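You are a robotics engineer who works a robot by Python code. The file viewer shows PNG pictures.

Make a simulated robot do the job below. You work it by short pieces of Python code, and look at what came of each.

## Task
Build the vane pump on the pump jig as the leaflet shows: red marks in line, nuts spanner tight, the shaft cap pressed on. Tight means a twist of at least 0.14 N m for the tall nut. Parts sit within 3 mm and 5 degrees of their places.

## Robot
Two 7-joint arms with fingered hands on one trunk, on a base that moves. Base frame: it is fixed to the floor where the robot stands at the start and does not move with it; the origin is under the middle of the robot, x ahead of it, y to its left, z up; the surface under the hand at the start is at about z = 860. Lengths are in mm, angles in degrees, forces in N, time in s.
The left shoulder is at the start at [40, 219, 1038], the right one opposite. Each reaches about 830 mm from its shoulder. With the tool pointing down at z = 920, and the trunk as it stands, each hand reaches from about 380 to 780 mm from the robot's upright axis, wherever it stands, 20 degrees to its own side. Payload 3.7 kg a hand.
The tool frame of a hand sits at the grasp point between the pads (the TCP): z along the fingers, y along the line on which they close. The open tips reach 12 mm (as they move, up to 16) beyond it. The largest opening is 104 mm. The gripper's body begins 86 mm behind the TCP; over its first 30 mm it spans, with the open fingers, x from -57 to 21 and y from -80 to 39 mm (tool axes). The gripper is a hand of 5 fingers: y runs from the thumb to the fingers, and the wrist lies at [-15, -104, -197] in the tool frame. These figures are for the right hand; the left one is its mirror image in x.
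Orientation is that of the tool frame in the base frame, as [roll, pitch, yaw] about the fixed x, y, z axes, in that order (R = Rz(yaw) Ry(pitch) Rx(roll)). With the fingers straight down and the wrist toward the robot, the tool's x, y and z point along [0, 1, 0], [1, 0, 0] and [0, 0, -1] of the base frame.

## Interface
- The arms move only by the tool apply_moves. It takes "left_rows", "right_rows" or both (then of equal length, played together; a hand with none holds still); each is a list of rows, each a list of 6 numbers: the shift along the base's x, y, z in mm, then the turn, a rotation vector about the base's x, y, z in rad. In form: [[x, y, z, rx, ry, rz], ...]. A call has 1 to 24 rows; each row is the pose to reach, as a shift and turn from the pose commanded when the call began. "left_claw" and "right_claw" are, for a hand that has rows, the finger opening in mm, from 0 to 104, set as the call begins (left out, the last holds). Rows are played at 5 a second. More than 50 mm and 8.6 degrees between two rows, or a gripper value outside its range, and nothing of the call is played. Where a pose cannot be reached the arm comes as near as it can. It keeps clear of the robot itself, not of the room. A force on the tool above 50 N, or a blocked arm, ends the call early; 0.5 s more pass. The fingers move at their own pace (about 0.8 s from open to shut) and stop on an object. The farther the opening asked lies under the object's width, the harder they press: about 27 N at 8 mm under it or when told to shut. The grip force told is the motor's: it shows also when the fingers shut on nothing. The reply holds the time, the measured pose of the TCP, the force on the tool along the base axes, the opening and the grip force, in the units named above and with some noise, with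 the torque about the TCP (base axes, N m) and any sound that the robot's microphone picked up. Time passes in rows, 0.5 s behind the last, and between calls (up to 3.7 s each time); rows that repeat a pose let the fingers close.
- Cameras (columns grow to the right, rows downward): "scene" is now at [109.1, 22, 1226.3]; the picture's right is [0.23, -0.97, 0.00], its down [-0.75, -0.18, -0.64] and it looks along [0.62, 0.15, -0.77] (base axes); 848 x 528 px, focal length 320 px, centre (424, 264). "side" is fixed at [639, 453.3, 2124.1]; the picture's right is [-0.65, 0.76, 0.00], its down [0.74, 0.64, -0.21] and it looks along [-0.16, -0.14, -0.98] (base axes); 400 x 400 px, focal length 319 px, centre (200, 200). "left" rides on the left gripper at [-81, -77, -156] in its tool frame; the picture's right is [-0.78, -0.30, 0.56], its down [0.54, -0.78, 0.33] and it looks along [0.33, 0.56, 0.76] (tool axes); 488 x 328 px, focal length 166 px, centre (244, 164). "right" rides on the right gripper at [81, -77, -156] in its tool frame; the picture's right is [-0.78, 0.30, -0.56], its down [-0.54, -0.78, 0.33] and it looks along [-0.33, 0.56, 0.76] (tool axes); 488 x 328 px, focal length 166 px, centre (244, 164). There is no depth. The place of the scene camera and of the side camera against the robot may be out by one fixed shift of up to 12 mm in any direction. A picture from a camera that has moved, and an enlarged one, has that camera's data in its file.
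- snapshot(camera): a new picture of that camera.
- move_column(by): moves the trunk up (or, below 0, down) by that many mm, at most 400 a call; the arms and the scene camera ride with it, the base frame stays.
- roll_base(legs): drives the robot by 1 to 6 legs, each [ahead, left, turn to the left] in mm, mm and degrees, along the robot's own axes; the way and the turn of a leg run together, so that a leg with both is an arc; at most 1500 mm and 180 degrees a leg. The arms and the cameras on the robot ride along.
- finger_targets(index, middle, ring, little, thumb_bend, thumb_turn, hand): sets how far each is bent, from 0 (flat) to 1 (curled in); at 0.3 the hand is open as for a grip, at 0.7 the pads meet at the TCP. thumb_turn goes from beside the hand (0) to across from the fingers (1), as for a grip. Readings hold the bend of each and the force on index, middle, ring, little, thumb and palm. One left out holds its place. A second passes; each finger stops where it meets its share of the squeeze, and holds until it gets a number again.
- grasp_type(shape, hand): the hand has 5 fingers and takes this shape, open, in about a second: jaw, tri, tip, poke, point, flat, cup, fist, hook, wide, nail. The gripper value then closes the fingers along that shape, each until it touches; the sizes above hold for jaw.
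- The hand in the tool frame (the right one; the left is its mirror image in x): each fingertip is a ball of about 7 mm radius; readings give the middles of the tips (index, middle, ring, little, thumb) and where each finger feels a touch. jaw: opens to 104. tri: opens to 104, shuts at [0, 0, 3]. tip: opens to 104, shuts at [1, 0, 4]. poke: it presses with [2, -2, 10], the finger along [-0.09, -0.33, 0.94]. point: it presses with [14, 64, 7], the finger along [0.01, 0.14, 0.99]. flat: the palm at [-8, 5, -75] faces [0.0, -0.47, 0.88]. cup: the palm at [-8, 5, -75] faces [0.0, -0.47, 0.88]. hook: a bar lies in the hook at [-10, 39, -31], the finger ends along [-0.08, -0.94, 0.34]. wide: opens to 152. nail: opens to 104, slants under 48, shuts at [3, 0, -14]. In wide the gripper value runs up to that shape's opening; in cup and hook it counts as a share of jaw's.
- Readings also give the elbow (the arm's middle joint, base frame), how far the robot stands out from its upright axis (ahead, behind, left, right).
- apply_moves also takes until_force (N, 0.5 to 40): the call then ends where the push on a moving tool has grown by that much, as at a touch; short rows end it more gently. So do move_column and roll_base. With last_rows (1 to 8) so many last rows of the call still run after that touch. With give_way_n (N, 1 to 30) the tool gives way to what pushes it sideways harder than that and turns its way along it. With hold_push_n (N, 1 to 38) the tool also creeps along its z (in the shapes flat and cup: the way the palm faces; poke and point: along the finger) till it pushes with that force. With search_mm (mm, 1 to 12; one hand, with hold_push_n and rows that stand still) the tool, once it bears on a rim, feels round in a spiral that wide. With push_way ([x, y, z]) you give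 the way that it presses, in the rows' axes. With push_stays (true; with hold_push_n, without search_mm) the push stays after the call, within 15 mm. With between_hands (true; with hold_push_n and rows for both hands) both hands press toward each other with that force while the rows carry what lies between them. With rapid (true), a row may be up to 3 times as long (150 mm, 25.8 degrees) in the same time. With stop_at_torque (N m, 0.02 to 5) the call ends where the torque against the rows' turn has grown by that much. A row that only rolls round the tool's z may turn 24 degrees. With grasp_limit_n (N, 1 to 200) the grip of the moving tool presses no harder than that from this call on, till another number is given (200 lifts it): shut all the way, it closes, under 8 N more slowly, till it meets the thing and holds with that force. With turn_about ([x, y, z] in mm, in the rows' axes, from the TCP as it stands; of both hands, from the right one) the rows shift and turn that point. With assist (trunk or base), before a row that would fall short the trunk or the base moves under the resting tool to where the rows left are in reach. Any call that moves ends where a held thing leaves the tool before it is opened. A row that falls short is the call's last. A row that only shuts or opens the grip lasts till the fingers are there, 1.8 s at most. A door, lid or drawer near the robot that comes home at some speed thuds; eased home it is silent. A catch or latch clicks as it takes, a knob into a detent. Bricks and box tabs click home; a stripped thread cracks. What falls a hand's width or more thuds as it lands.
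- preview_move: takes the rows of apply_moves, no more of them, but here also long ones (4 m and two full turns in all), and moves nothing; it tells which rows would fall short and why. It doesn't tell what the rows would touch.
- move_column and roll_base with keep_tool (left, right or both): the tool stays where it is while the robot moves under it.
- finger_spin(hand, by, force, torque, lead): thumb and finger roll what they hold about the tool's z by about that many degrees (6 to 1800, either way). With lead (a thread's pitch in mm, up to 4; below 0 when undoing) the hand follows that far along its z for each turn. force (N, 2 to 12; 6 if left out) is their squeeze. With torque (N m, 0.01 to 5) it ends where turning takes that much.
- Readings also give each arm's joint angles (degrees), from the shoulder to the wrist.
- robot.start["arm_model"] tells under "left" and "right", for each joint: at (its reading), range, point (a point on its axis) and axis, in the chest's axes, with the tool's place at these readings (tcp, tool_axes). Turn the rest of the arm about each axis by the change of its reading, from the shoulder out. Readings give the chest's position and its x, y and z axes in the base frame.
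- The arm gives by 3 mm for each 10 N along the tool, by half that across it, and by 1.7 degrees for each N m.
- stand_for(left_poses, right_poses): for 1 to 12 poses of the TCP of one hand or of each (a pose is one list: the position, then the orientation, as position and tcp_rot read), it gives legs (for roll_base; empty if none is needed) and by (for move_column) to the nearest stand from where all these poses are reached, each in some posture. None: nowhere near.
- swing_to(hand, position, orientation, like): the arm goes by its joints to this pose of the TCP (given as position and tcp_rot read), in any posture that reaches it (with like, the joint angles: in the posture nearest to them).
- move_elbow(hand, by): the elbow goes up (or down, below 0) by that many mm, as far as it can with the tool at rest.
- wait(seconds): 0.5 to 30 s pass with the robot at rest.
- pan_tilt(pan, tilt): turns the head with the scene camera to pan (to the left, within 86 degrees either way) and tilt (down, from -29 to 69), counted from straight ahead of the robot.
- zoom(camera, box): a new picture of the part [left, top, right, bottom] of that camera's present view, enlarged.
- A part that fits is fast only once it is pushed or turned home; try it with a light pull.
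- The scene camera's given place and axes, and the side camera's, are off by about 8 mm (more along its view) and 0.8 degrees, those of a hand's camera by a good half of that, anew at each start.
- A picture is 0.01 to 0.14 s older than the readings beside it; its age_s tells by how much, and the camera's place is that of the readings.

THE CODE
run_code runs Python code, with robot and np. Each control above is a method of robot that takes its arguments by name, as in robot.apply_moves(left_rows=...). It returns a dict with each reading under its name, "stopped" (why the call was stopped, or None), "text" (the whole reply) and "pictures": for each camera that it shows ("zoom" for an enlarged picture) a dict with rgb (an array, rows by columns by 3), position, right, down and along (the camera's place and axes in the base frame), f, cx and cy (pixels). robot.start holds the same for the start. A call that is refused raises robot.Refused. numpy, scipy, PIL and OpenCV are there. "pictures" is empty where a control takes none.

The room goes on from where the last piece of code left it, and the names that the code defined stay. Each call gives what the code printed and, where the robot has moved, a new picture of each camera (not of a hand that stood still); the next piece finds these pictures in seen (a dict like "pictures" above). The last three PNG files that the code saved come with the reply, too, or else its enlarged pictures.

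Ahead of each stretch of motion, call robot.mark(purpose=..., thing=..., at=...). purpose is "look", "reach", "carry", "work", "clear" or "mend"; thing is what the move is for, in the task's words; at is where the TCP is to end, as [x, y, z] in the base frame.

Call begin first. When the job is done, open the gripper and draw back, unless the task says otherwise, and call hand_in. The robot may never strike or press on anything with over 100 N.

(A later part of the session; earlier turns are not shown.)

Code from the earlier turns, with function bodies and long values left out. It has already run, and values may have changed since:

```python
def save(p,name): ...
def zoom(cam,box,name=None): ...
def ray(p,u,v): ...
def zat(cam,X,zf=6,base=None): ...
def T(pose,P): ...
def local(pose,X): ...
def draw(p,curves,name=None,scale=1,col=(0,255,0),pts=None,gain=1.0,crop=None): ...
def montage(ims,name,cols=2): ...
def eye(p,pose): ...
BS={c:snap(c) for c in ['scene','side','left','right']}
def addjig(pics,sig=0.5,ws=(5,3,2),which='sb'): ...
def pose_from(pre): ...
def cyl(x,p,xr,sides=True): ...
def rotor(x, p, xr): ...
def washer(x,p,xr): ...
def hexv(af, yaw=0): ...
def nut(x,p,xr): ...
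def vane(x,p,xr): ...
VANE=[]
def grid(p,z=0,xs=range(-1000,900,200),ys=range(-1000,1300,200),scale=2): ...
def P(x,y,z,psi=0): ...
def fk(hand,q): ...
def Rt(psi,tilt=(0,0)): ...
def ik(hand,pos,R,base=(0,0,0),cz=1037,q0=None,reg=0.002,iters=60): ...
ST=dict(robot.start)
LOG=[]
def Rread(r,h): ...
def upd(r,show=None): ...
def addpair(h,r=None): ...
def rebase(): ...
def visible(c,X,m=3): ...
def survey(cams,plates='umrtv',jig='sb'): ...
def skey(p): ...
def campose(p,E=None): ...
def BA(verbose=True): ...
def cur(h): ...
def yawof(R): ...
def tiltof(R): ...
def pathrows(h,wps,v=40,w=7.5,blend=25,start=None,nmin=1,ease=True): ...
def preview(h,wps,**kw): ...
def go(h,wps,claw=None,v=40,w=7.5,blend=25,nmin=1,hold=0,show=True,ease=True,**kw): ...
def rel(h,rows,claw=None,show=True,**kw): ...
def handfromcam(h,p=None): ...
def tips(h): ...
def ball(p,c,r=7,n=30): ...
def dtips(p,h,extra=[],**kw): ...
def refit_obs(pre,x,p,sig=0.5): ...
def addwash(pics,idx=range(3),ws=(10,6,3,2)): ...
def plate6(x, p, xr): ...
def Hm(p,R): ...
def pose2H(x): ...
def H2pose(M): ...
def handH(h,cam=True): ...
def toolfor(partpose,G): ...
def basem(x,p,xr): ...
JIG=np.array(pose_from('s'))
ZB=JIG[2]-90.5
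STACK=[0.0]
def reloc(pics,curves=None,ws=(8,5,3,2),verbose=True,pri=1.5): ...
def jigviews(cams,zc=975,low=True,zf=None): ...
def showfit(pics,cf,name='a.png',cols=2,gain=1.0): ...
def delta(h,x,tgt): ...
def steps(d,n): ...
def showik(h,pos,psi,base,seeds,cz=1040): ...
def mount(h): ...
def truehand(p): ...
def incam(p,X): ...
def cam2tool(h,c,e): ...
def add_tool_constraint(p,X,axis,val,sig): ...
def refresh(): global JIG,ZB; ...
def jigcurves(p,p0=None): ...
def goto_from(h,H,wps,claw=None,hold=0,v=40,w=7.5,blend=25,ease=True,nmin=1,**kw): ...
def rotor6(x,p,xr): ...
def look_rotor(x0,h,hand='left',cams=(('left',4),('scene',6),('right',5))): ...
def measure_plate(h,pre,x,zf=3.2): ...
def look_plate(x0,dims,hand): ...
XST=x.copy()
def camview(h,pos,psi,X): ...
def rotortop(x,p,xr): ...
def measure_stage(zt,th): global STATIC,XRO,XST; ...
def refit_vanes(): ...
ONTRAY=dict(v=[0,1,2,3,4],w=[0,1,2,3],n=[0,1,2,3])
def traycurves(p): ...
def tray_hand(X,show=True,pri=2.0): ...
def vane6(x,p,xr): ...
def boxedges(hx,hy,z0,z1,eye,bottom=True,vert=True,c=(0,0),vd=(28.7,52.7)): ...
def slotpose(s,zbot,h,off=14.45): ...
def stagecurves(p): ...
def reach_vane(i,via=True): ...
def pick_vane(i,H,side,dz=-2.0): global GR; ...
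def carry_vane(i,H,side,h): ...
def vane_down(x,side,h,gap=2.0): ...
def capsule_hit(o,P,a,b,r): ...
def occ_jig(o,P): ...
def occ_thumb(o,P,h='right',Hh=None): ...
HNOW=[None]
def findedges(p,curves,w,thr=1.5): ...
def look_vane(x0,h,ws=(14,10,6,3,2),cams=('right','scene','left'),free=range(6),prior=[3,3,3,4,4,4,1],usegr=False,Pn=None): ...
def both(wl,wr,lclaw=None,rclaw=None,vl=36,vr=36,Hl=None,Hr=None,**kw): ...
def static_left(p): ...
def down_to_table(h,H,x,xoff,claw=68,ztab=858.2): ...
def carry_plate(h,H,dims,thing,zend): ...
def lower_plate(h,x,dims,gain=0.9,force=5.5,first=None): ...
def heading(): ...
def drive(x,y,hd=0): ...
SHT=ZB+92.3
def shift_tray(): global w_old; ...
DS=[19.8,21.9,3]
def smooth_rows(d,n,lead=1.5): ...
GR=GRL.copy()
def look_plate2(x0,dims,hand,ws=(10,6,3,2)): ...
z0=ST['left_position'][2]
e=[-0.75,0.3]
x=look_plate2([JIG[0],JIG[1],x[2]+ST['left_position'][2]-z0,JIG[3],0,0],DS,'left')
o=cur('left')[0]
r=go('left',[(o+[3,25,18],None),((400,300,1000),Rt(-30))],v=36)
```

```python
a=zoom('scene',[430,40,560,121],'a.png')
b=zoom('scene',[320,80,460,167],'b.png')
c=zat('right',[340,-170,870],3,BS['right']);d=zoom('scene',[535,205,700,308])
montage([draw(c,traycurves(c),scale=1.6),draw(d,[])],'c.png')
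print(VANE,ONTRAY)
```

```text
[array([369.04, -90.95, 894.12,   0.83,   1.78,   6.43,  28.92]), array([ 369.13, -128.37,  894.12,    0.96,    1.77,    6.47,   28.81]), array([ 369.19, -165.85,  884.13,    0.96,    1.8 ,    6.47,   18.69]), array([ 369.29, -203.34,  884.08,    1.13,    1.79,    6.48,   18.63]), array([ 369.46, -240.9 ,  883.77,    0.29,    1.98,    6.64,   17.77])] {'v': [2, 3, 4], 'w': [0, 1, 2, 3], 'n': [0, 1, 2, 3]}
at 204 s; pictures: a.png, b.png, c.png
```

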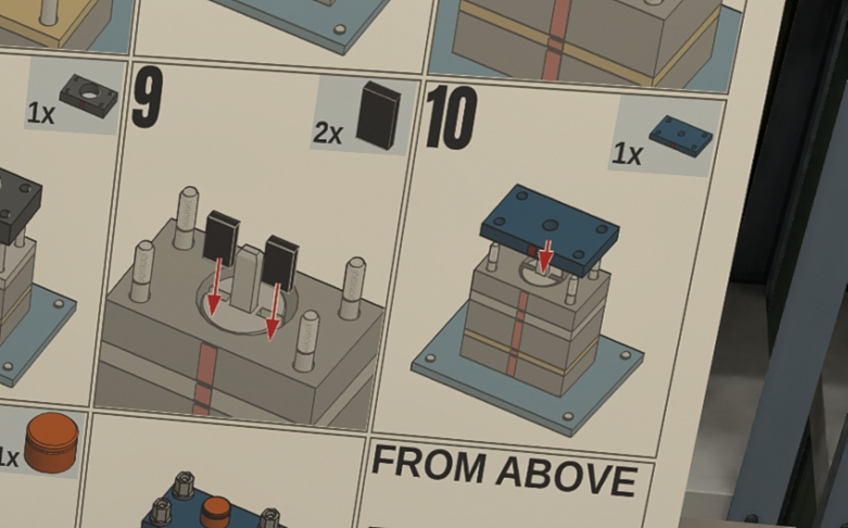

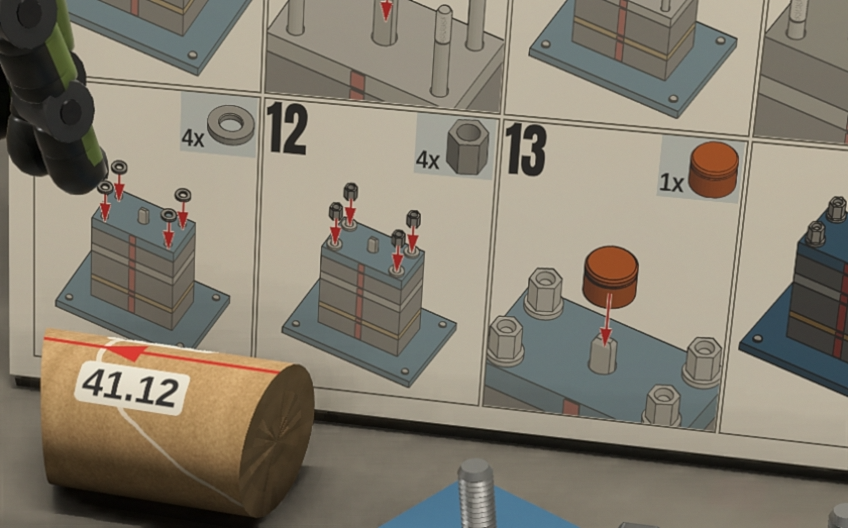

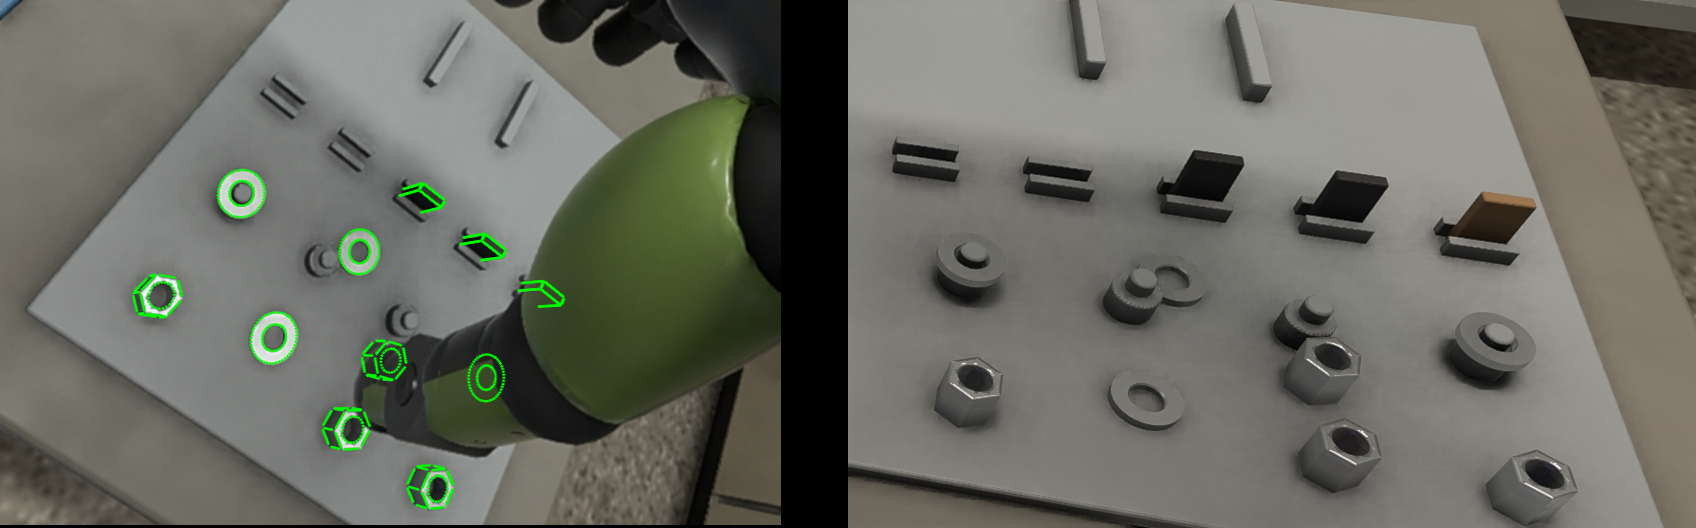

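```python
last=None
for i,l in enumerate(LOG):
    if l.get('right_shape') in('tip','tri','nail') or (l.get('right_shape')=='fingers' and 100<l['clock']<135):
        print(i,l['clock'],l['right_shape'],l['right_position'],l['right_width'],l['right_finger_force'],l['right_fingertips'],l['right_bend'],l.get('right_touch'))
```

```text
1 2.6 tri [338.3, -120.3, 1169.7] 101.9 0.0 [[8.2, 57.6, 2.2], [-8.9, 58.8, 4.5], [-24.6, -7.4, -49.9], [-35.3, -8.4, -55.8], [-0.7, -58.6, 1.9]] [0.31, 0.3, 0.92, 0.92, 0.3, 0.97] None
2 5.5 tri [434.3, -165.9, 928.6] 80.0 0.1 [[8.9, 45.6, 3.7], [-9.1, 47.2, 3.8], [-25.3, -7.3, -55.2], [-35.6, -8.2, -62.0], [0.7, -47.2, 2.9]] [0.4, 0.39, 0.95, 0.96, 0.39, 0.99] None
37 83.0 tip [268.3, -121.3, 1057.6] 91.6 0.0 [[1.2, 58.7, 1.9], [-9.3, -4.4, -45.8], [-25.1, -6.6, -51.6], [-36.9, -7.8, -56.8], [-0.6, -58.8, 3.2]] [0.31, 0.92, 0.93, 0.93, 0.34, 0.97] None
38 85.2 tip [369.5, -90.5, 926.5] 17.5 0.1 [[0.4, 16.0, 3.8], [-8.8, -2.8, -47.2], [-24.5, -6.8, -54.6], [-36.4, -8.3, -61.4], [0.0, -17.1, 3.3]] [0.63, 0.93, 0.95, 0.96, 0.63, 1.0] None
39 86.6 tip [368.1, -90.4, 889.6] 15.4 0.0 [[0.1, 14.0, 3.9], [-8.8, -2.8, -47.2], [-24.5, -6.8, -54.6], [-36.4, -8.3, -61.4], [0.3, -15.3, 3.0]] [0.64, 0.93, 0.95, 0.96, 0.65, 1.0] None
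40 87.9 tip [369.7, -89.4, 890.0] 4.2 6.7 [[0.4, 7.9, 2.6], [-9.5, -4.1, -50.2], [-24.4, -6.8, -57.8], [-35.7, -8.6, -64.1], [0.0, -7.9, 1.7]] [0.7, 0.94, 0.97, 0.98, 0.69, 1.0] [[1.2, 3.1, 3.0], None, None, None, [0.5, -1.5, 3.2]]
41 89.4 tip [361.5, -70.7, 992.5] 3.8 6.6 [[0.4, 7.9, 2.6], [-8.8, -1.6, -59.5], [-24.9, -4.0, -66.4], [-37.3, -6.2, -70.8], [0.0, -7.9, 1.7]] [0.7, 1.0, 1.0, 1.0, 0.71, 1.0] [[0.6, 2.0, 2.8], None, None, None, [-0.4, -0.9, 2.6]]
48 101.9 fingers [332.3, 109.8, 950.0] 0.2 5.6 [[0.4, 7.9, 2.6], [-9.9, 48.6, -3.8], [-27.2, 35.6, -11.7], [-40.8, 29.8, -23.0], [0.0, -7.9, 1.7]] [0.7, 0.4, 0.52, 0.57, 0.71, 1.0] [[0.7, 2.8, 2.6], None, None, None, [0.0, -0.6, 2.8]]
49 102.4 fingers [334.4, 109.2, 950.4] 0.2 5.3 [[0.4, 7.9, 2.6], [-9.9, 48.6, -3.8], [-27.2, 35.6, -11.7], [-40.8, 29.8, -23.0], [0.0, -7.9, 1.7]] [0.7, 0.4, 0.52, 0.57, 0.71, 1.0] [[1.4, 2.6, 3.1], None, None, None, [-0.3, -0.8, 2.7]]
50 105.2 fingers [334.1, 110.3, 937.8] 0.2 6.4 [[0.4, 7.9, 2.6], [-9.9, 48.6, -3.8], [-27.2, 35.6, -11.7], [-40.8, 29.8, -23.0], [0.0, -7.9, 1.7]] [0.7, 0.4, 0.52, 0.57, 0.71, 1.0] [[1.7, 3.3, 2.6], None, None, None, [0.0, -2.5, 5.0]]
51 106.5 fingers [334.0, 110.5, 937.6] 36.9 0.0 [[4.1, 16.8, 5.0], [-11.7, 65.8, 0.5], [-27.6, 50.7, -4.2], [-43.1, 45.2, -19.9], [-0.3, -33.6, 2.0]] [0.62, 0.26, 0.37, 0.45, 0.5, 1.0] None
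52 107.8 fingers [333.0, 108.0, 1007.4] 37.5 0.1 [[5.5, 18.5, 3.4], [-11.1, 75.6, -0.1], [-28.8, 72.4, -4.6], [-45.8, 60.8, -22.8], [-0.3, -33.6, 2.0]] [0.62, 0.2, 0.2, 0.28, 0.5, 1.0] None
53 110.2 tip [369.1, -129.1, 912.2] 13.4 0.1 [[-0.2, 13.8, 4.2], [-8.5, -3.5, -47.2], [-25.8, -7.5, -55.3], [-36.4, -8.3, -62.4], [-0.6, -15.1, 2.6]] [0.63, 0.93, 0.95, 0.96, 0.64, 1.0] None
54 111.1 tip [368.3, -128.6, 891.7] 13.4 0.1 [[-0.2, 13.8, 4.2], [-8.5, -3.5, -47.2], [-25.8, -7.5, -55.3], [-36.4, -8.3, -62.4], [-0.6, -15.1, 2.6]] [0.63, 0.93, 0.95, 0.96, 0.64, 1.0] None
55 112.8 tip [368.6, -128.7, 891.9] 4.1 7.6 [[2.1, 6.7, 4.0], [-9.3, -3.3, -56.1], [-24.8, -7.3, -62.6], [-36.3, -7.1, -67.9], [0.2, -8.2, 1.5]] [0.7, 0.99, 1.0, 1.0, 0.68, 1.0] [[1.9, 0.9, 3.5], None, None, None, [1.5, -2.8, 2.0]]
56 114.3 tip [361.5, -99.7, 987.1] 4.0 7.6 [[1.9, 5.0, 3.5], [-9.3, -1.9, -58.7], [-25.6, -4.9, -65.4], [-36.5, -4.7, -70.7], [0.2, -8.2, 1.5]] [0.7, 1.0, 1.0, 1.0, 0.68, 1.0] [[0.5, 0.6, 2.2], None, None, None, [1.5, -3.1, 2.5]]
57 115.5 fingers [361.6, -99.8, 986.8] 0.1 6.2 [[2.2, 5.5, 4.0], [-8.9, -3.5, -51.7], [-27.2, -5.9, -57.9], [-36.7, -6.9, -65.1], [-0.5, -8.2, 3.0]] [0.7, 0.95, 0.97, 0.98, 0.69, 1.0] [[1.3, 1.0, 4.2], None, None, None, [1.2, -3.3, 2.9]]
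58 117.8 fingers [334.0, 76.2, 1013.0] 0.1 6.4 [[3.2, 5.4, 3.1], [-10.6, 4.4, -32.6], [-27.0, -0.5, -38.6], [-37.2, -3.5, -48.6], [-0.5, -8.2, 3.0]] [0.7, 0.83, 0.85, 0.87, 0.69, 1.0] [[1.9, 0.5, 3.6], None, None, None, [0.7, -3.2, 3.0]]
59 119.0 fingers [334.0, 76.0, 1013.0] 0.1 5.7 [[1.6, 6.3, 3.2], [-10.5, 27.4, -10.7], [-27.2, 21.1, -17.0], [-39.5, 14.1, -28.7], [-0.5, -8.2, 3.0]] [0.7, 0.63, 0.7, 0.73, 0.69, 1.0] [[1.4, 1.4, 4.0], None, None, None, [0.7, -3.2, 2.9]]
60 120.3 fingers [334.0, 76.0, 1013.0] 0.1 5.8 [[1.6, 6.3, 3.2], [-11.3, 61.5, -1.5], [-29.4, 55.4, -7.7], [-43.9, 43.7, -21.3], [-0.4, -8.6, 2.8]] [0.7, 0.3, 0.35, 0.46, 0.69, 1.0] [[0.8, 1.2, 4.0], None, None, None, [0.7, -3.0, 2.6]]
61 123.4 fingers [336.1, 76.4, 952.9] 0.1 6.1 [[1.6, 6.3, 3.2], [-10.7, 63.5, -2.2], [-29.1, 57.6, -7.8], [-45.8, 48.9, -23.8], [-0.4, -8.6, 2.8]] [0.7, 0.29, 0.32, 0.41, 0.69, 1.0] [[1.0, 1.7, 4.1], None, None, None, [1.0, -2.8, 2.3]]
62 123.9 fingers [334.0, 77.6, 952.3] 0.1 6.0 [[1.6, 6.3, 3.2], [-10.7, 63.5, -2.2], [-29.1, 57.6, -7.8], [-45.8, 48.9, -23.8], [-0.4, -8.6, 2.8]] [0.7, 0.29, 0.32, 0.41, 0.69, 1.0] [[0.7, 0.8, 3.8], None, None, None, [0.9, -3.4, 3.1]]
63 126.1 fingers [335.6, 78.3, 938.8] 0.1 5.8 [[1.6, 6.3, 3.2], [-10.7, 63.5, -2.2], [-29.1, 57.6, -7.8], [-45.8, 48.9, -23.8], [0.5, -8.1, 2.9]] [0.7, 0.29, 0.32, 0.41, 0.69, 1.0] [[2.1, 1.3, 3.0], None, None, None, [0.3, -2.9, 2.4]]
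64 127.4 fingers [335.7, 78.2, 939.1] 15.4 0.1 [[5.6, 16.8, 4.4], [-11.4, 79.8, -1.5], [-29.3, 77.4, -9.0], [-49.2, 63.9, -26.8], [0.2, -12.9, 2.9]] [0.63, 0.18, 0.18, 0.22, 0.67, 1.0] None
65 129.9 fingers [263.4, -140.6, 1060.7] 14.5 0.0 [[5.6, 16.8, 4.4], [-11.0, 85.5, -2.3], [-30.9, 86.8, -13.2], [-52.0, 74.5, -34.2], [-0.2, -12.1, 2.9]] [0.63, 0.15, 0.1, 0.02, 0.66, 1.0] None
66 131.3 fingers [263.3, -139.9, 1061.0] 14.5 0.1 [[5.6, 16.8, 4.4], [-11.0, 85.5, -2.3], [-30.9, 86.8, -13.2], [-52.0, 74.5, -34.2], [-0.2, -12.1, 2.9]] [0.63, 0.15, 0.1, 0.02, 0.66, 1.0] None
67 133.1 fingers [263.4, -140.0, 1061.0] 14.5 0.0 [[5.6, 16.8, 4.4], [-11.0, 85.5, -2.3], [-30.9, 86.8, -13.2], [-52.0, 74.5, -34.2], [-0.2, -12.1, 2.9]] [0.63, 0.15, 0.1, 0.02, 0.66, 1.0] None
at 204 s; pictures: none, as the robot has not moved
```

```python
robot.mark(purpose='reach',thing='short vane',at=[369.2,-165.8,883.5])
r=upd(robot.grasp_type(shape='tip',hand='right'))
H,a=reach_vane(2,via=False)
s=zat('scene',[369,-165,925],6,BS['scene']);save(s,'b.png')
```

```text
right pos [369.6, -164.5, 905.2] rot [-180.0, 0.0, 90.6] F [0.4, 0.4, 0.3] Tq [0.01, 0.0, -0.01] w 14.3 gf 0.1 ff [0.0, 0.0, 0.1, 0.0, 0.0, 0.0]
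right joints allow a turn about the tool's z of: [140.0, -200.0]
[[1.9, 13.9, 3.9], [-9.3, -3.7, -47.0], [-25.1, -6.8, -56.4], [-37.1, -9.0, -61.8], [0.5, -16.0, 3.0]] tip
reloc right [-0.41 -0.49  1.59 -0.01 -0.13 -0.01] n 648 med 0.17 inl 0.93
hand [ 369.55 -164.88  903.69] 0.7 [0.01 0.1 ] read [369.6, -164.5, 905.2]
at 207 s; pictures: scene, right, side, a.png, b.png
```

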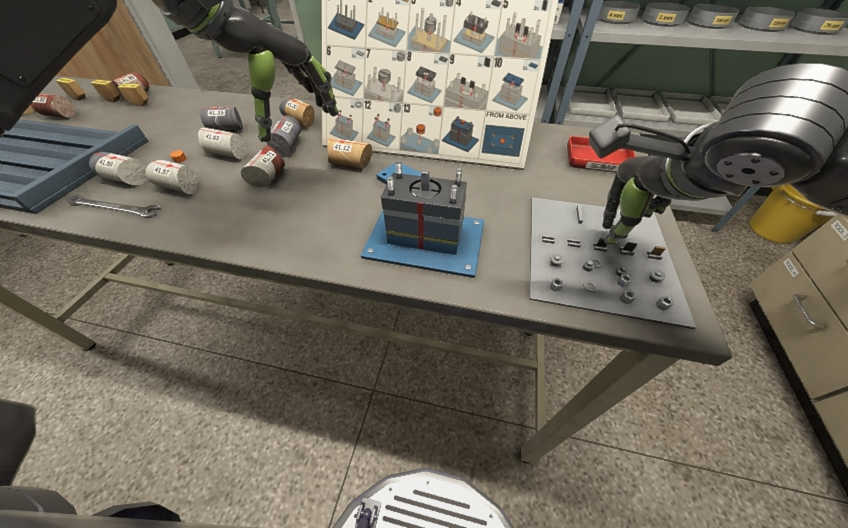

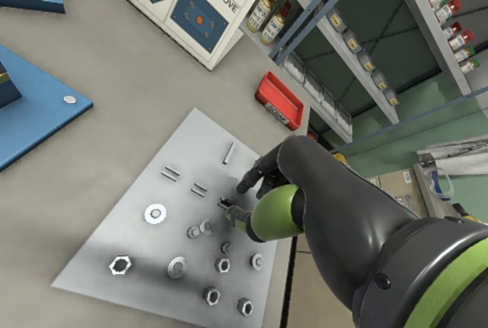

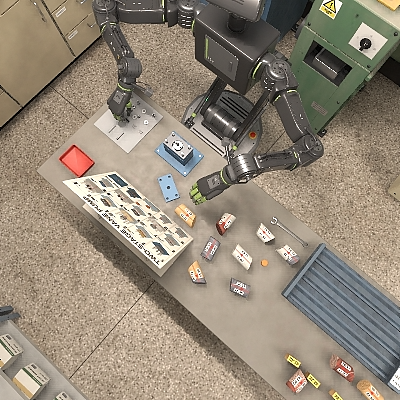

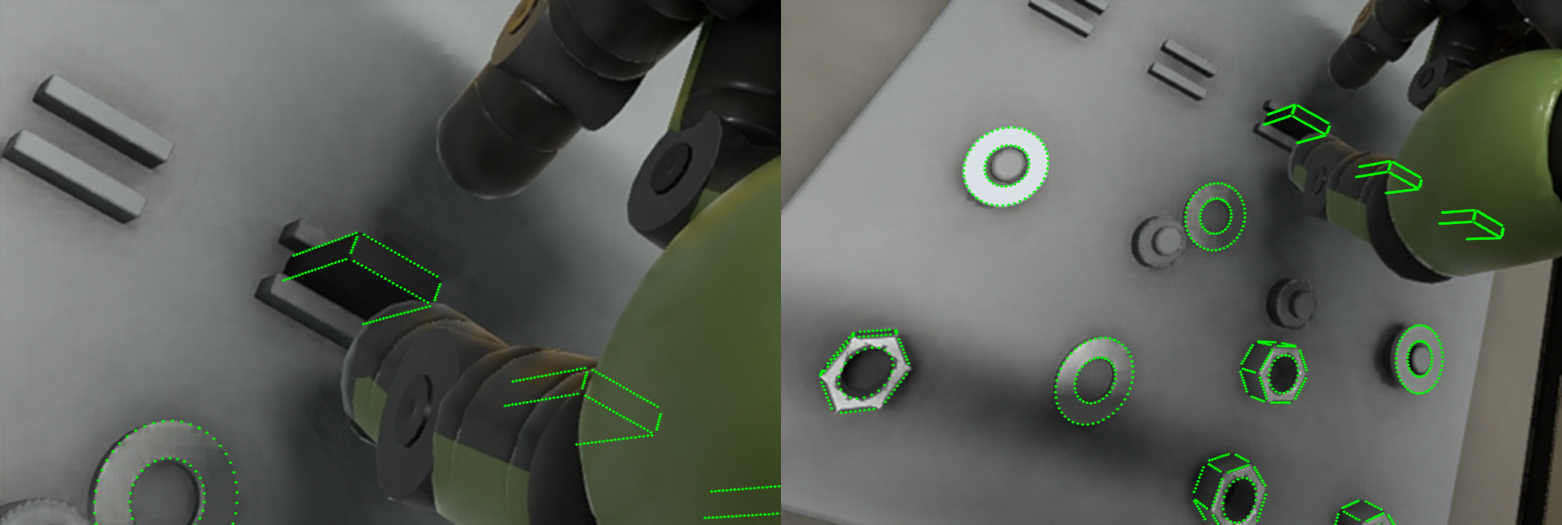

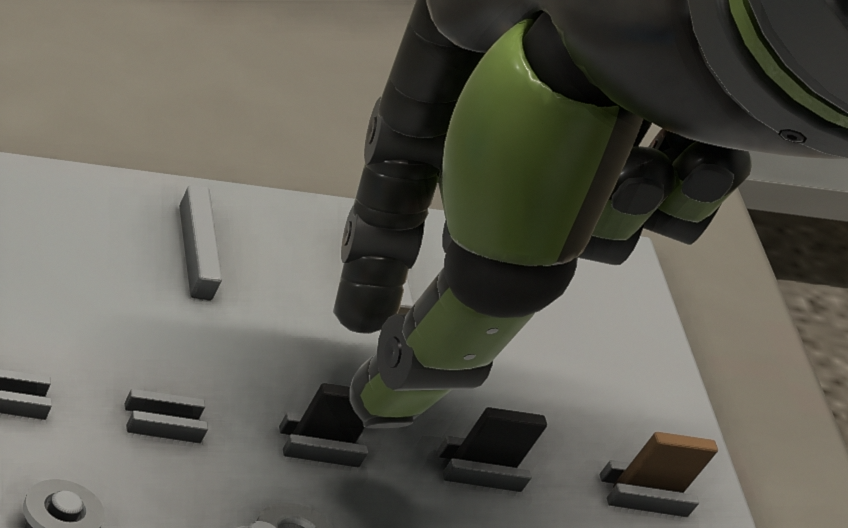

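```python
def toolpt(p,u,v,H,axis,val):
    o,d=ray(p,u,v);Hi=np.linalg.inv(H);o=Hi[:3,:3]@o+Hi[:3,3];d=Hi[:3,:3]@d
    return o+d*(val-o[axis])/d[axis]
print('middle joint',toolpt(a,665/1.6,170/1.6,H,0,-1),toolpt(a,640/1.6,215/1.6,H,0,-1))
H=pick_vane(2,H,1,dz=-0.8)
```

```text
middle joint [ -1.     1.4  -33.03] [ -1.    -3.24 -30.88]
right joints allow a turn about the tool's z of: [140.0, -210.0]
reloc right [-0.2   0.44  1.08  0.01 -0.04  0.01] n 603 med 0.18 inl 0.94
hand [ 370.38 -165.3   884.66] -1.54 [ 0.07 -0.26] read [369.7, -164.7, 884.7]
err [ 0.77 -0.14  1.33]
right pos [369.7, -165.5, 884.2] rot [179.7, -0.2, 88.5] F [-0.2, 0.2, -0.4] Tq [-0.02, 0.01, -0.03] w 0.1 gf 7.5 ff [5.9, 0.1, 0.0, 0.1, 5.9, 0.0]
right joints allow a turn about the tool's z of: [140.0, -210.0]
[[1.6, 8.3, 4.3], [-9.0, -2.7, -49.5], [-25.0, -7.1, -56.8], [-35.4, -9.3, -62.8], [0.0, -7.6, 3.0]] [[1.2, 3.4, 4.2], None, None, None, [-0.3, -1.0, 3.9]]
reloc right [-0.06 -0.74 -0.12 -0.01 -0.12 -0.03] n 462 med 0.19 inl 0.92
hand [ 369.58 -165.53  883.87] -1.52 [ 0.15 -0.2 ] read [369.7, -165.5, 884.2]
fit [ 369.91 -166.72  884.13    4.35    0.      0.     18.69] n 46 med 0.47 inl 0.89
in tool [-1.18  0.36 -0.26]
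at 209 s; pictures: scene, right, side, a.png
```

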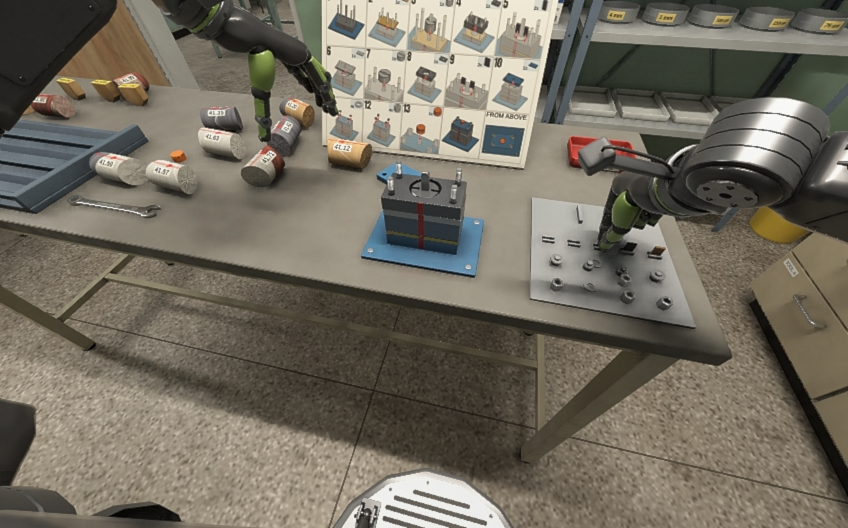

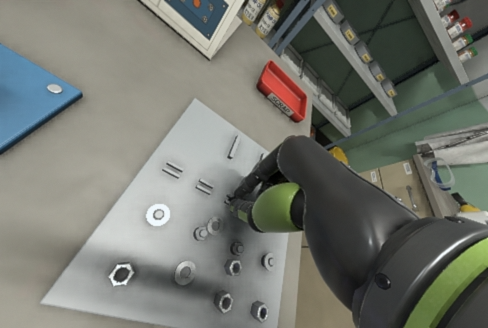

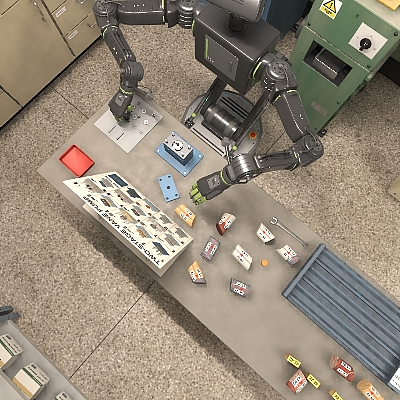

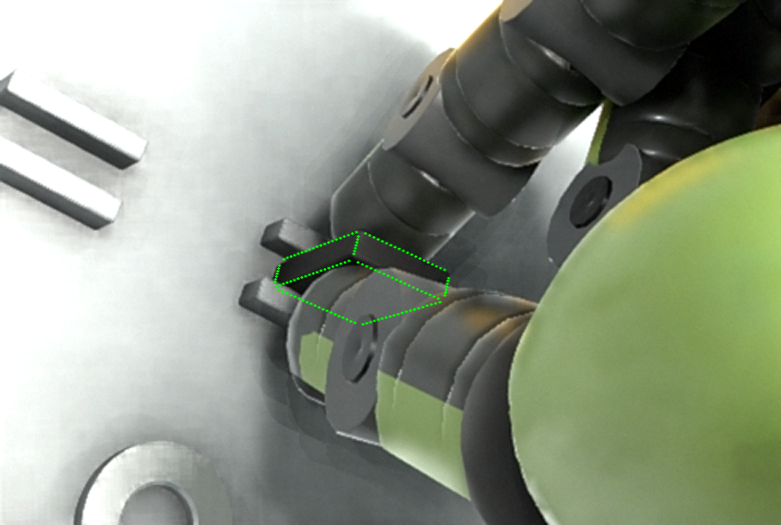

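```python
def carry_vane2(i,H,side,h):
    ONTRAY['v'].remove(i)
    p,R=toolfor(slotpose(side,7,h),GR);R=Rt(np.clip(yawof(R),-5,3));print(yawof(R))
    robot.mark(purpose='carry',thing='short vane',at=[float(p[0]),float(p[1]),float(XRO[2]+13)])
    o=H[:3,3];zh=SHT+h+2
    r=goto_from('right',H,[(o+[0,0,35],None),((362,max(o[1]+30,-110),985),None),((340,10,zh+8),R),((p[0],p[1]+side*1.5,zh+2),R)],v=30,hold=1);print(r['right_fingertips'],r.get('right_touch'))
    addpair('right')
HV=18.7
carry_vane2(2,H,1,HV)
x,Pn=look_vane(H2pose(handH('right')@GR),HV,usegr=True)
```

```text
-5.0
right pos [335.0, 111.8, 1004.1] rot [-179.8, 0.2, 85.2] F [-0.3, 0.5, 0.4] Tq [-0.02, 0.03, -0.01] w 0.1 gf 7.6 ff [7.6, 0.0, 0.1, 0.0, 7.5, 0.1]
right joints allow a turn about the tool's z of: [40.0, -140.0]
[[1.3, 7.2, 4.0], [-8.8, -2.4, -58.6], [-25.5, -4.1, -65.5], [-37.4, -6.2, -70.6], [0.3, -5.9, 3.2]] [[1.0, 2.4, 3.5], None, None, None, [-0.3, -1.6, 3.0]]
by hand [ 335.84  111.41 1003.61    1.1    -0.43    0.44]
fit [ 336.25  111.7  1003.77    3.48    0.11    4.04   18.7 ] n 136 med 0.24 inl 0.93
bottom in rotor frame [ 0.93 17.32 29.84] yaw 3.29 tilt [0.11 4.04]
at 213 s; pictures: scene, right, side, a.png
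```

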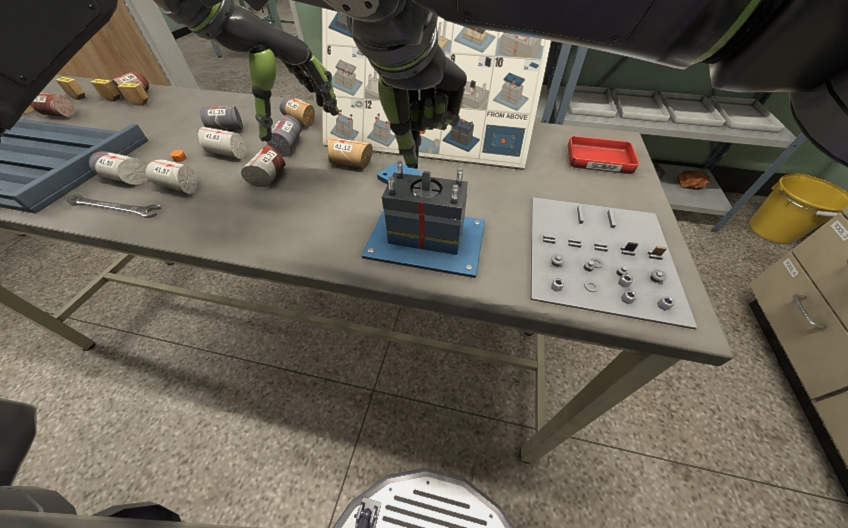

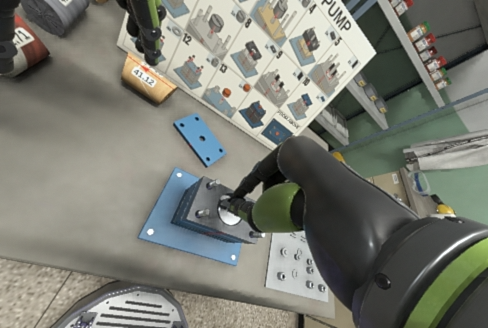

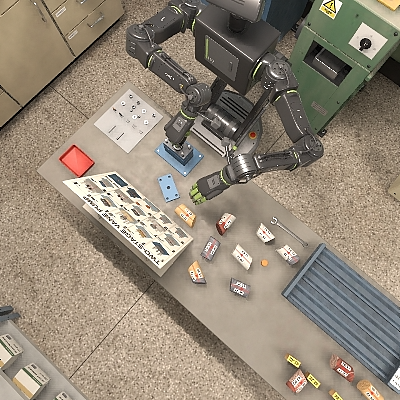

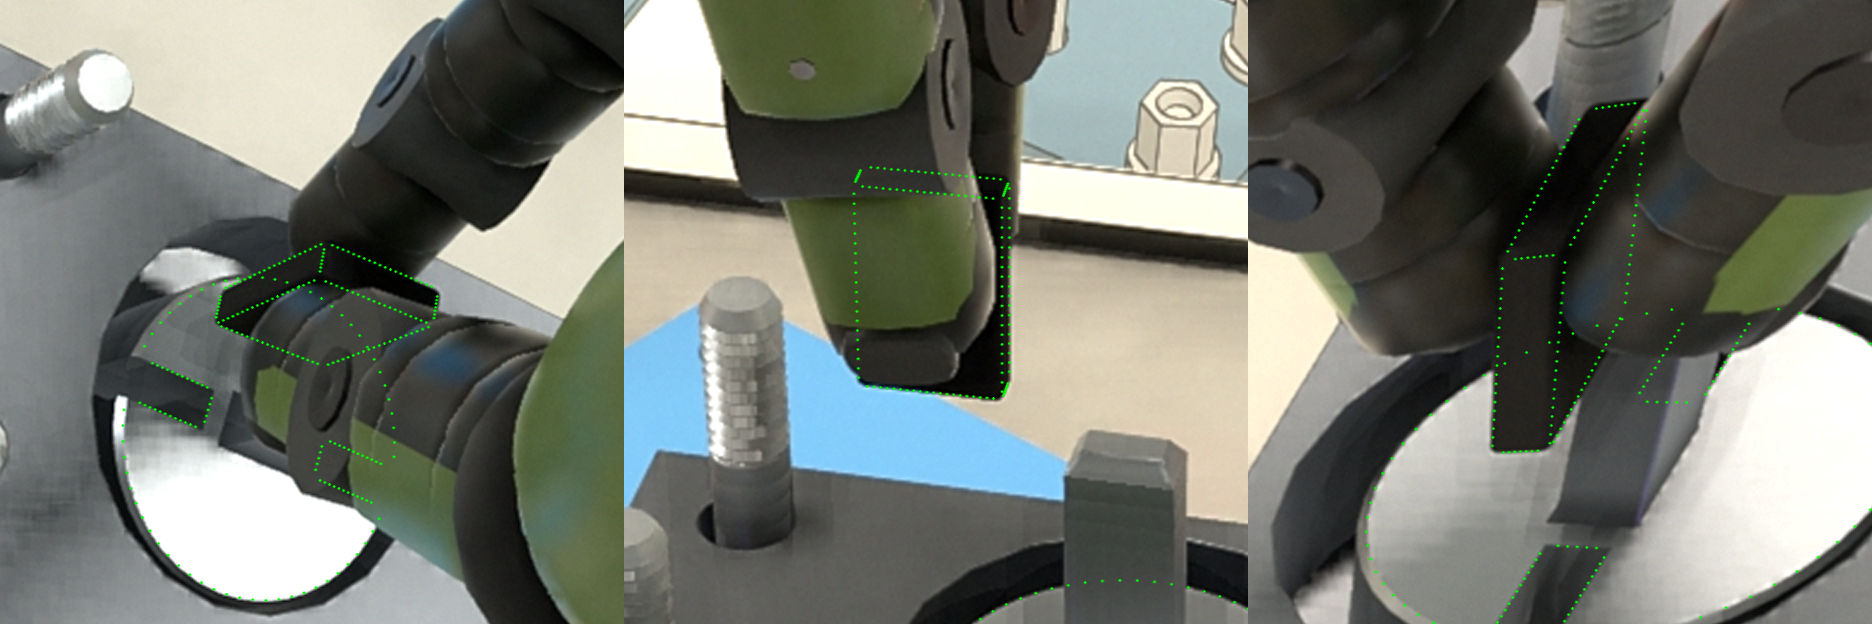

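```python
def slotpose(s,zbot,h,off=None):
    d=local(XRO,XST[:3])[1]
    off=off or 14.42+s*d/2
    c=T(XRO,[[0,s*off,0]])[0];return [c[0],c[1],XRO[2]+zbot+h,XRO[3],0,0]
x,Pn=vane_down(x,1,HV,gap=2.0)
```

```text
[ -2.25  -2.63 -27.88  -0.    -0.07  -0.06]
right pos [331.0, 108.6, 976.1] rot [176.0, -0.1, 81.4] F [0.2, 0.1, 1.0] Tq [0.0, 0.01, 0.01] w 0.1 gf 7.3 ff [7.4, 0.0, 0.1, 0.0, 7.4, 0.1]
right joints allow a turn about the tool's z of: [50.0, -160.0]
[[1.3, 7.2, 4.0], [-8.8, -2.4, -58.6], [-25.5, -4.1, -65.5], [-37.4, -6.2, -70.6], [1.1, -6.9, 2.9]]
fit [332.73 110.85 975.41   1.37  -8.97   1.48  18.7 ] n 92 med 0.39 inl 0.78
bottom in rotor frame [-1.76 13.53  1.66] yaw 1.18 tilt [-8.97  1.48]
at 214 s; pictures: scene, right, side, a.png
```

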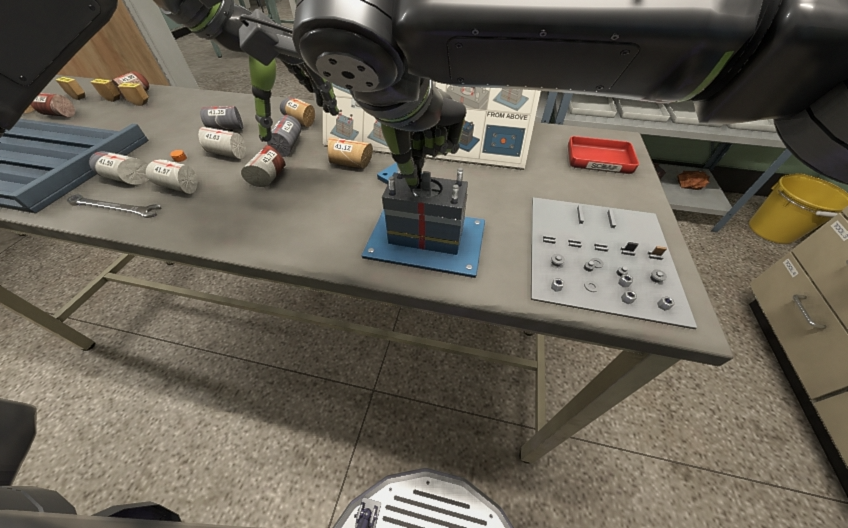

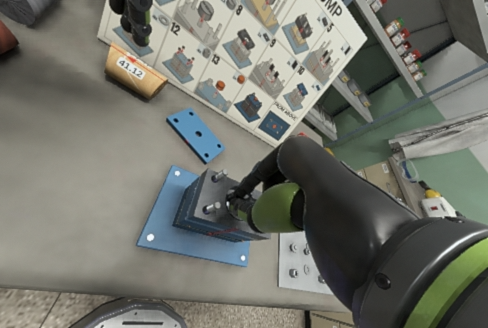

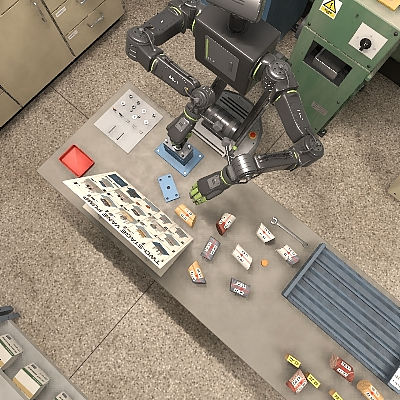

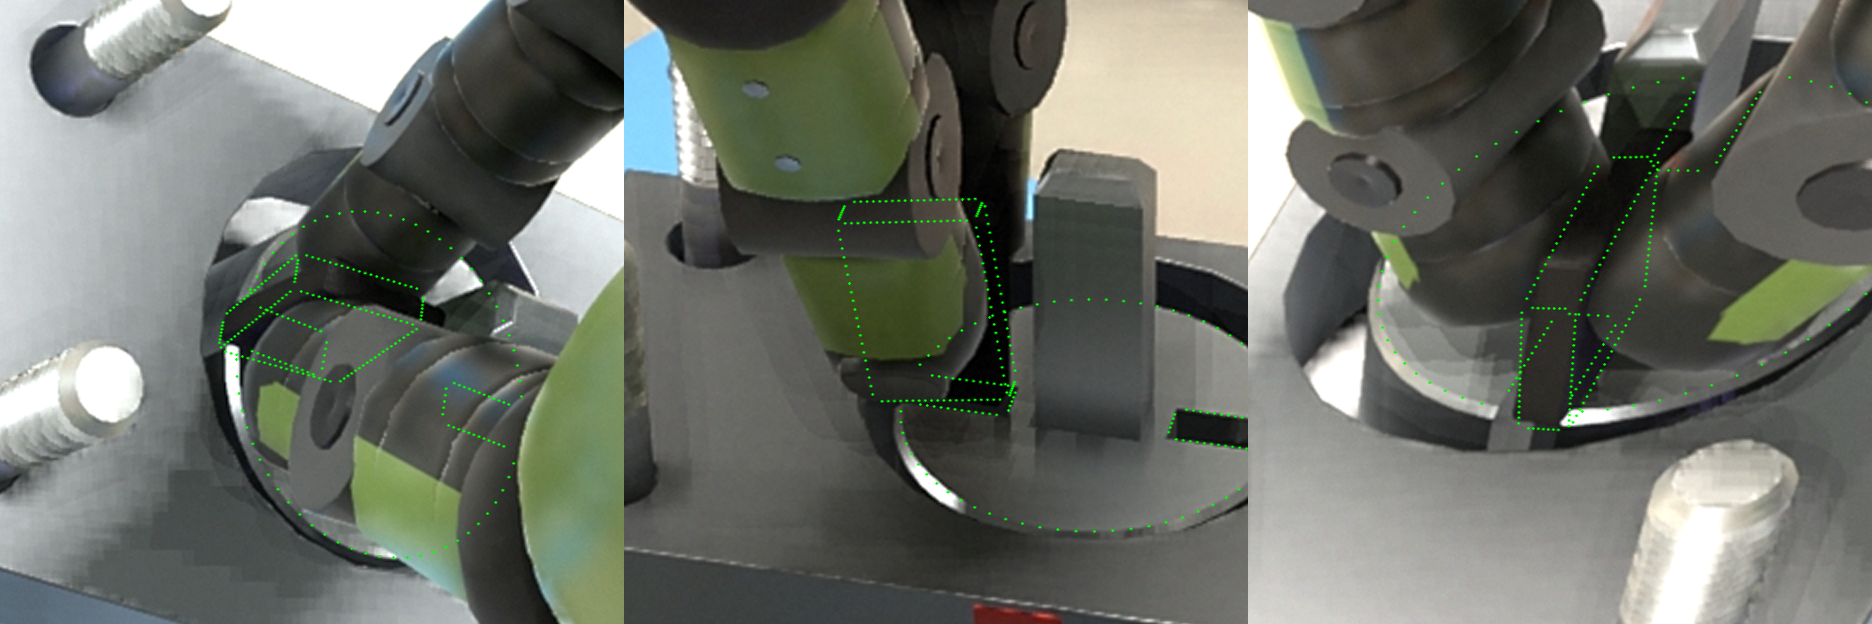

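```python
GR=GR@np.linalg.inv(pose2H([335.84,111.41,1003.61,1.1,-0.43,0.44]))@pose2H([336.25,111.7,1003.77,3.48,0.11,4.04])
x,Pn=look_vane(x,HV,ws=(5,3,2),usegr=True,Pn=Pn,prior=[1,1,1,1.5,1.5,1.5,1])
```

```text
by hand [332.28 108.08 976.16  -0.16   0.21  -0.21]
fit [332.27 107.98 976.26  -1.88   2.38   0.67  18.7 ] n 131 med 0.36 inl 0.83
bottom in rotor frame [-1.96 14.35  2.3 ] yaw -2.07 tilt [2.38 0.67]
at 214 s; pictures: a.png
```

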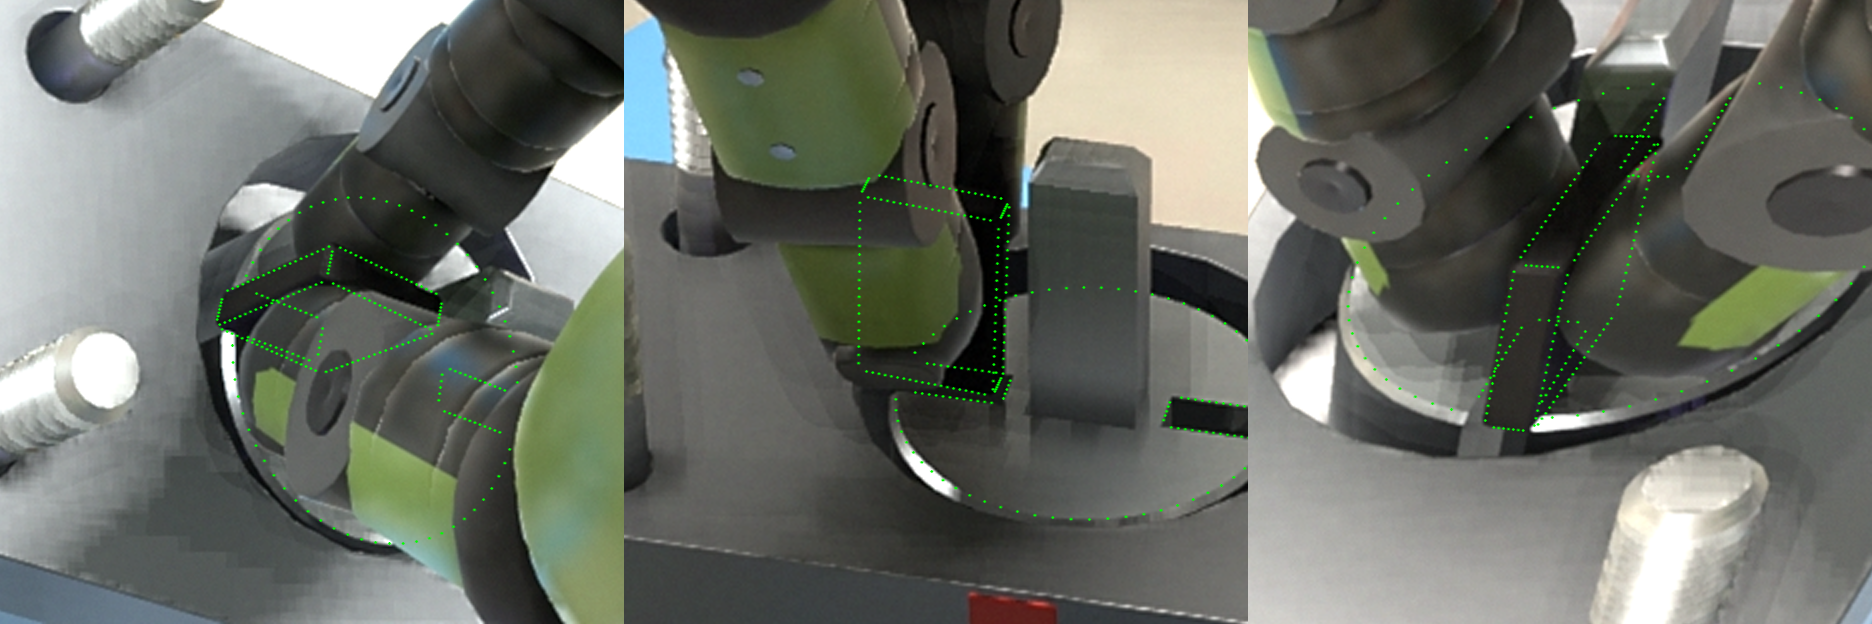

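```python
r=rel('right',[[1.75,0.5,-0.5]]*2)
x,Pn=look_vane(x,HV,ws=(5,3,2),usegr=True,prior=[1,1,1,1.5,1.5,1.5,1])
print(local(XRO,T(H2pose(HNOW[0]@GR),[[0,0,-HV]])[0]))
```

```text
right pos [333.1, 109.4, 975.2] rot [176.0, -0.1, 81.5] F [0.7, 0.0, 0.6] Tq [-0.02, 0.02, 0.02] w 0.1 gf 7.5 ff [7.4, 0.1, 0.0, 0.1, 7.3, 0.0]
right joints allow a turn about the tool's z of: [50.0, -160.0]
by hand [334.55 108.29 975.77  -0.16   0.22  -0.16]
fit [334.72 108.31 975.92  -0.65   2.11   0.98  18.7 ] n 138 med 0.4 inl 0.81
bottom in rotor frame [ 0.39 14.59  1.96] yaw -0.84 tilt [2.11 0.98]
[ 0.59 13.95  1.79]
at 215 s; pictures: scene, side, a.png
```

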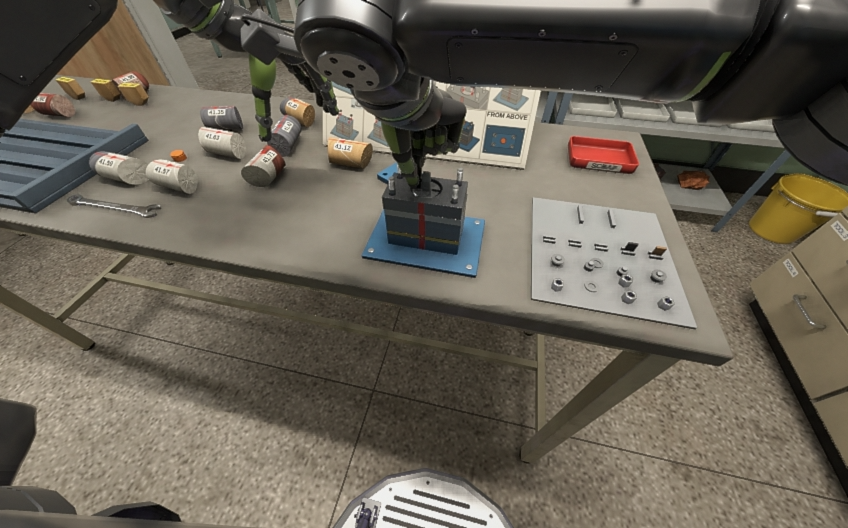

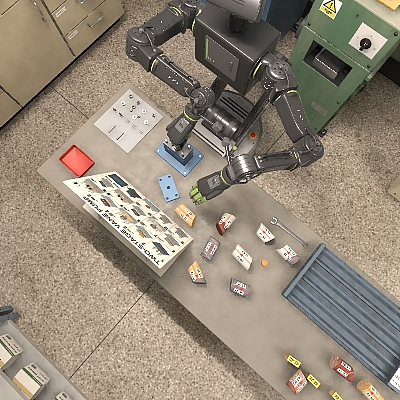

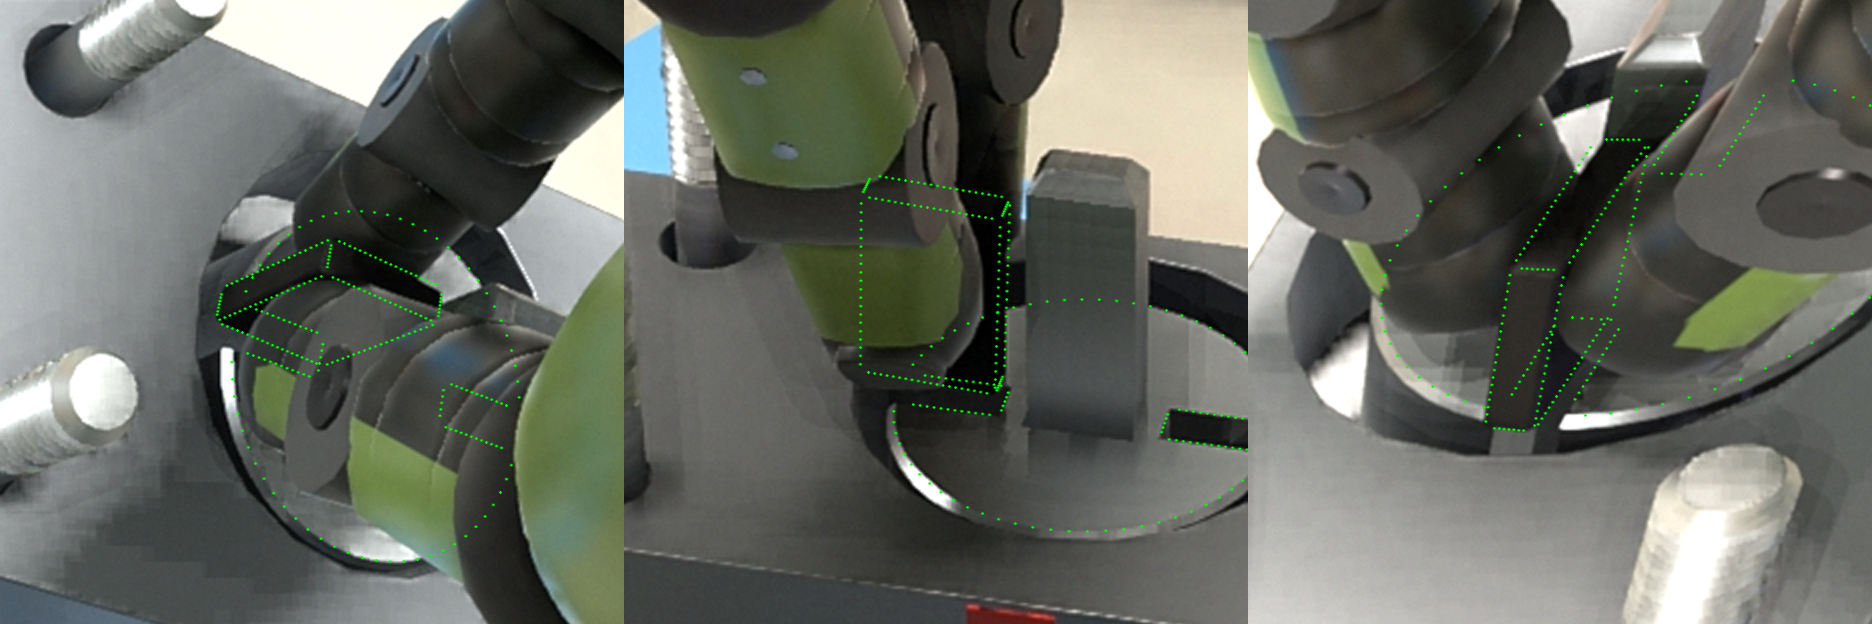

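```python
r=rel('right',[[-0.4,0.25,-z] for z in(0.3,1.2,2.2,3.2,4.2,5.2,6.2,7.2,8.0)],until_force=1.6);print(r['right_fingertips'],r.get('right_touch'))
x,Pn=look_vane(x,HV,ws=(5,3,2),usegr=True,prior=[1,1,1,1.5,1.5,1.5,1])
print(local(XRO,T(H2pose(HNOW[0]@GR),[[0,0,-HV]])[0]))
```

```text
right pos [332.1, 110.1, 969.0] rot [176.1, -0.1, 81.6] F [0.4, 0.4, 0.9] Tq [0.03, 0.0, -0.02] w 0.1 gf 7.8 ff [8.4, 0.0, 0.0, 0.0, 8.9, 0.0]
STOPPED: stopped in row 9 (right hand): the force on the tool changed by as much as was asked; the commanded pose now lies on the row's line, as far along as the tool got
right joints allow a turn about the tool's z of: [50.0, -160.0] | stopped in row 9 (right hand): the force on the tool changed by as much as was asked; the commanded pose now lies on the row's line, as far along as the tool got
[[2.3, 7.1, 4.1], [-8.8, -2.4, -58.6], [-25.5, -4.1, -65.5], [-37.4, -6.2, -70.6], [1.1, -6.9, 2.9]] [[-0.3, 2.5, 4.8], None, None, None, [1.2, -1.7, 4.1]]
by hand [334.24 109.28 968.81  -0.11   0.17  -0.17]
fit [334.32 109.24 969.3    1.26   3.42  -0.05  18.7 ] n 90 med 0.33 inl 0.93
bottom in rotor frame [ 0.33 15.94 -4.65] yaw 1.07 tilt [ 3.42 -0.05]
[ 0.29 14.92 -5.17]
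at 217 s; pictures: scene, right, side, a.png
```

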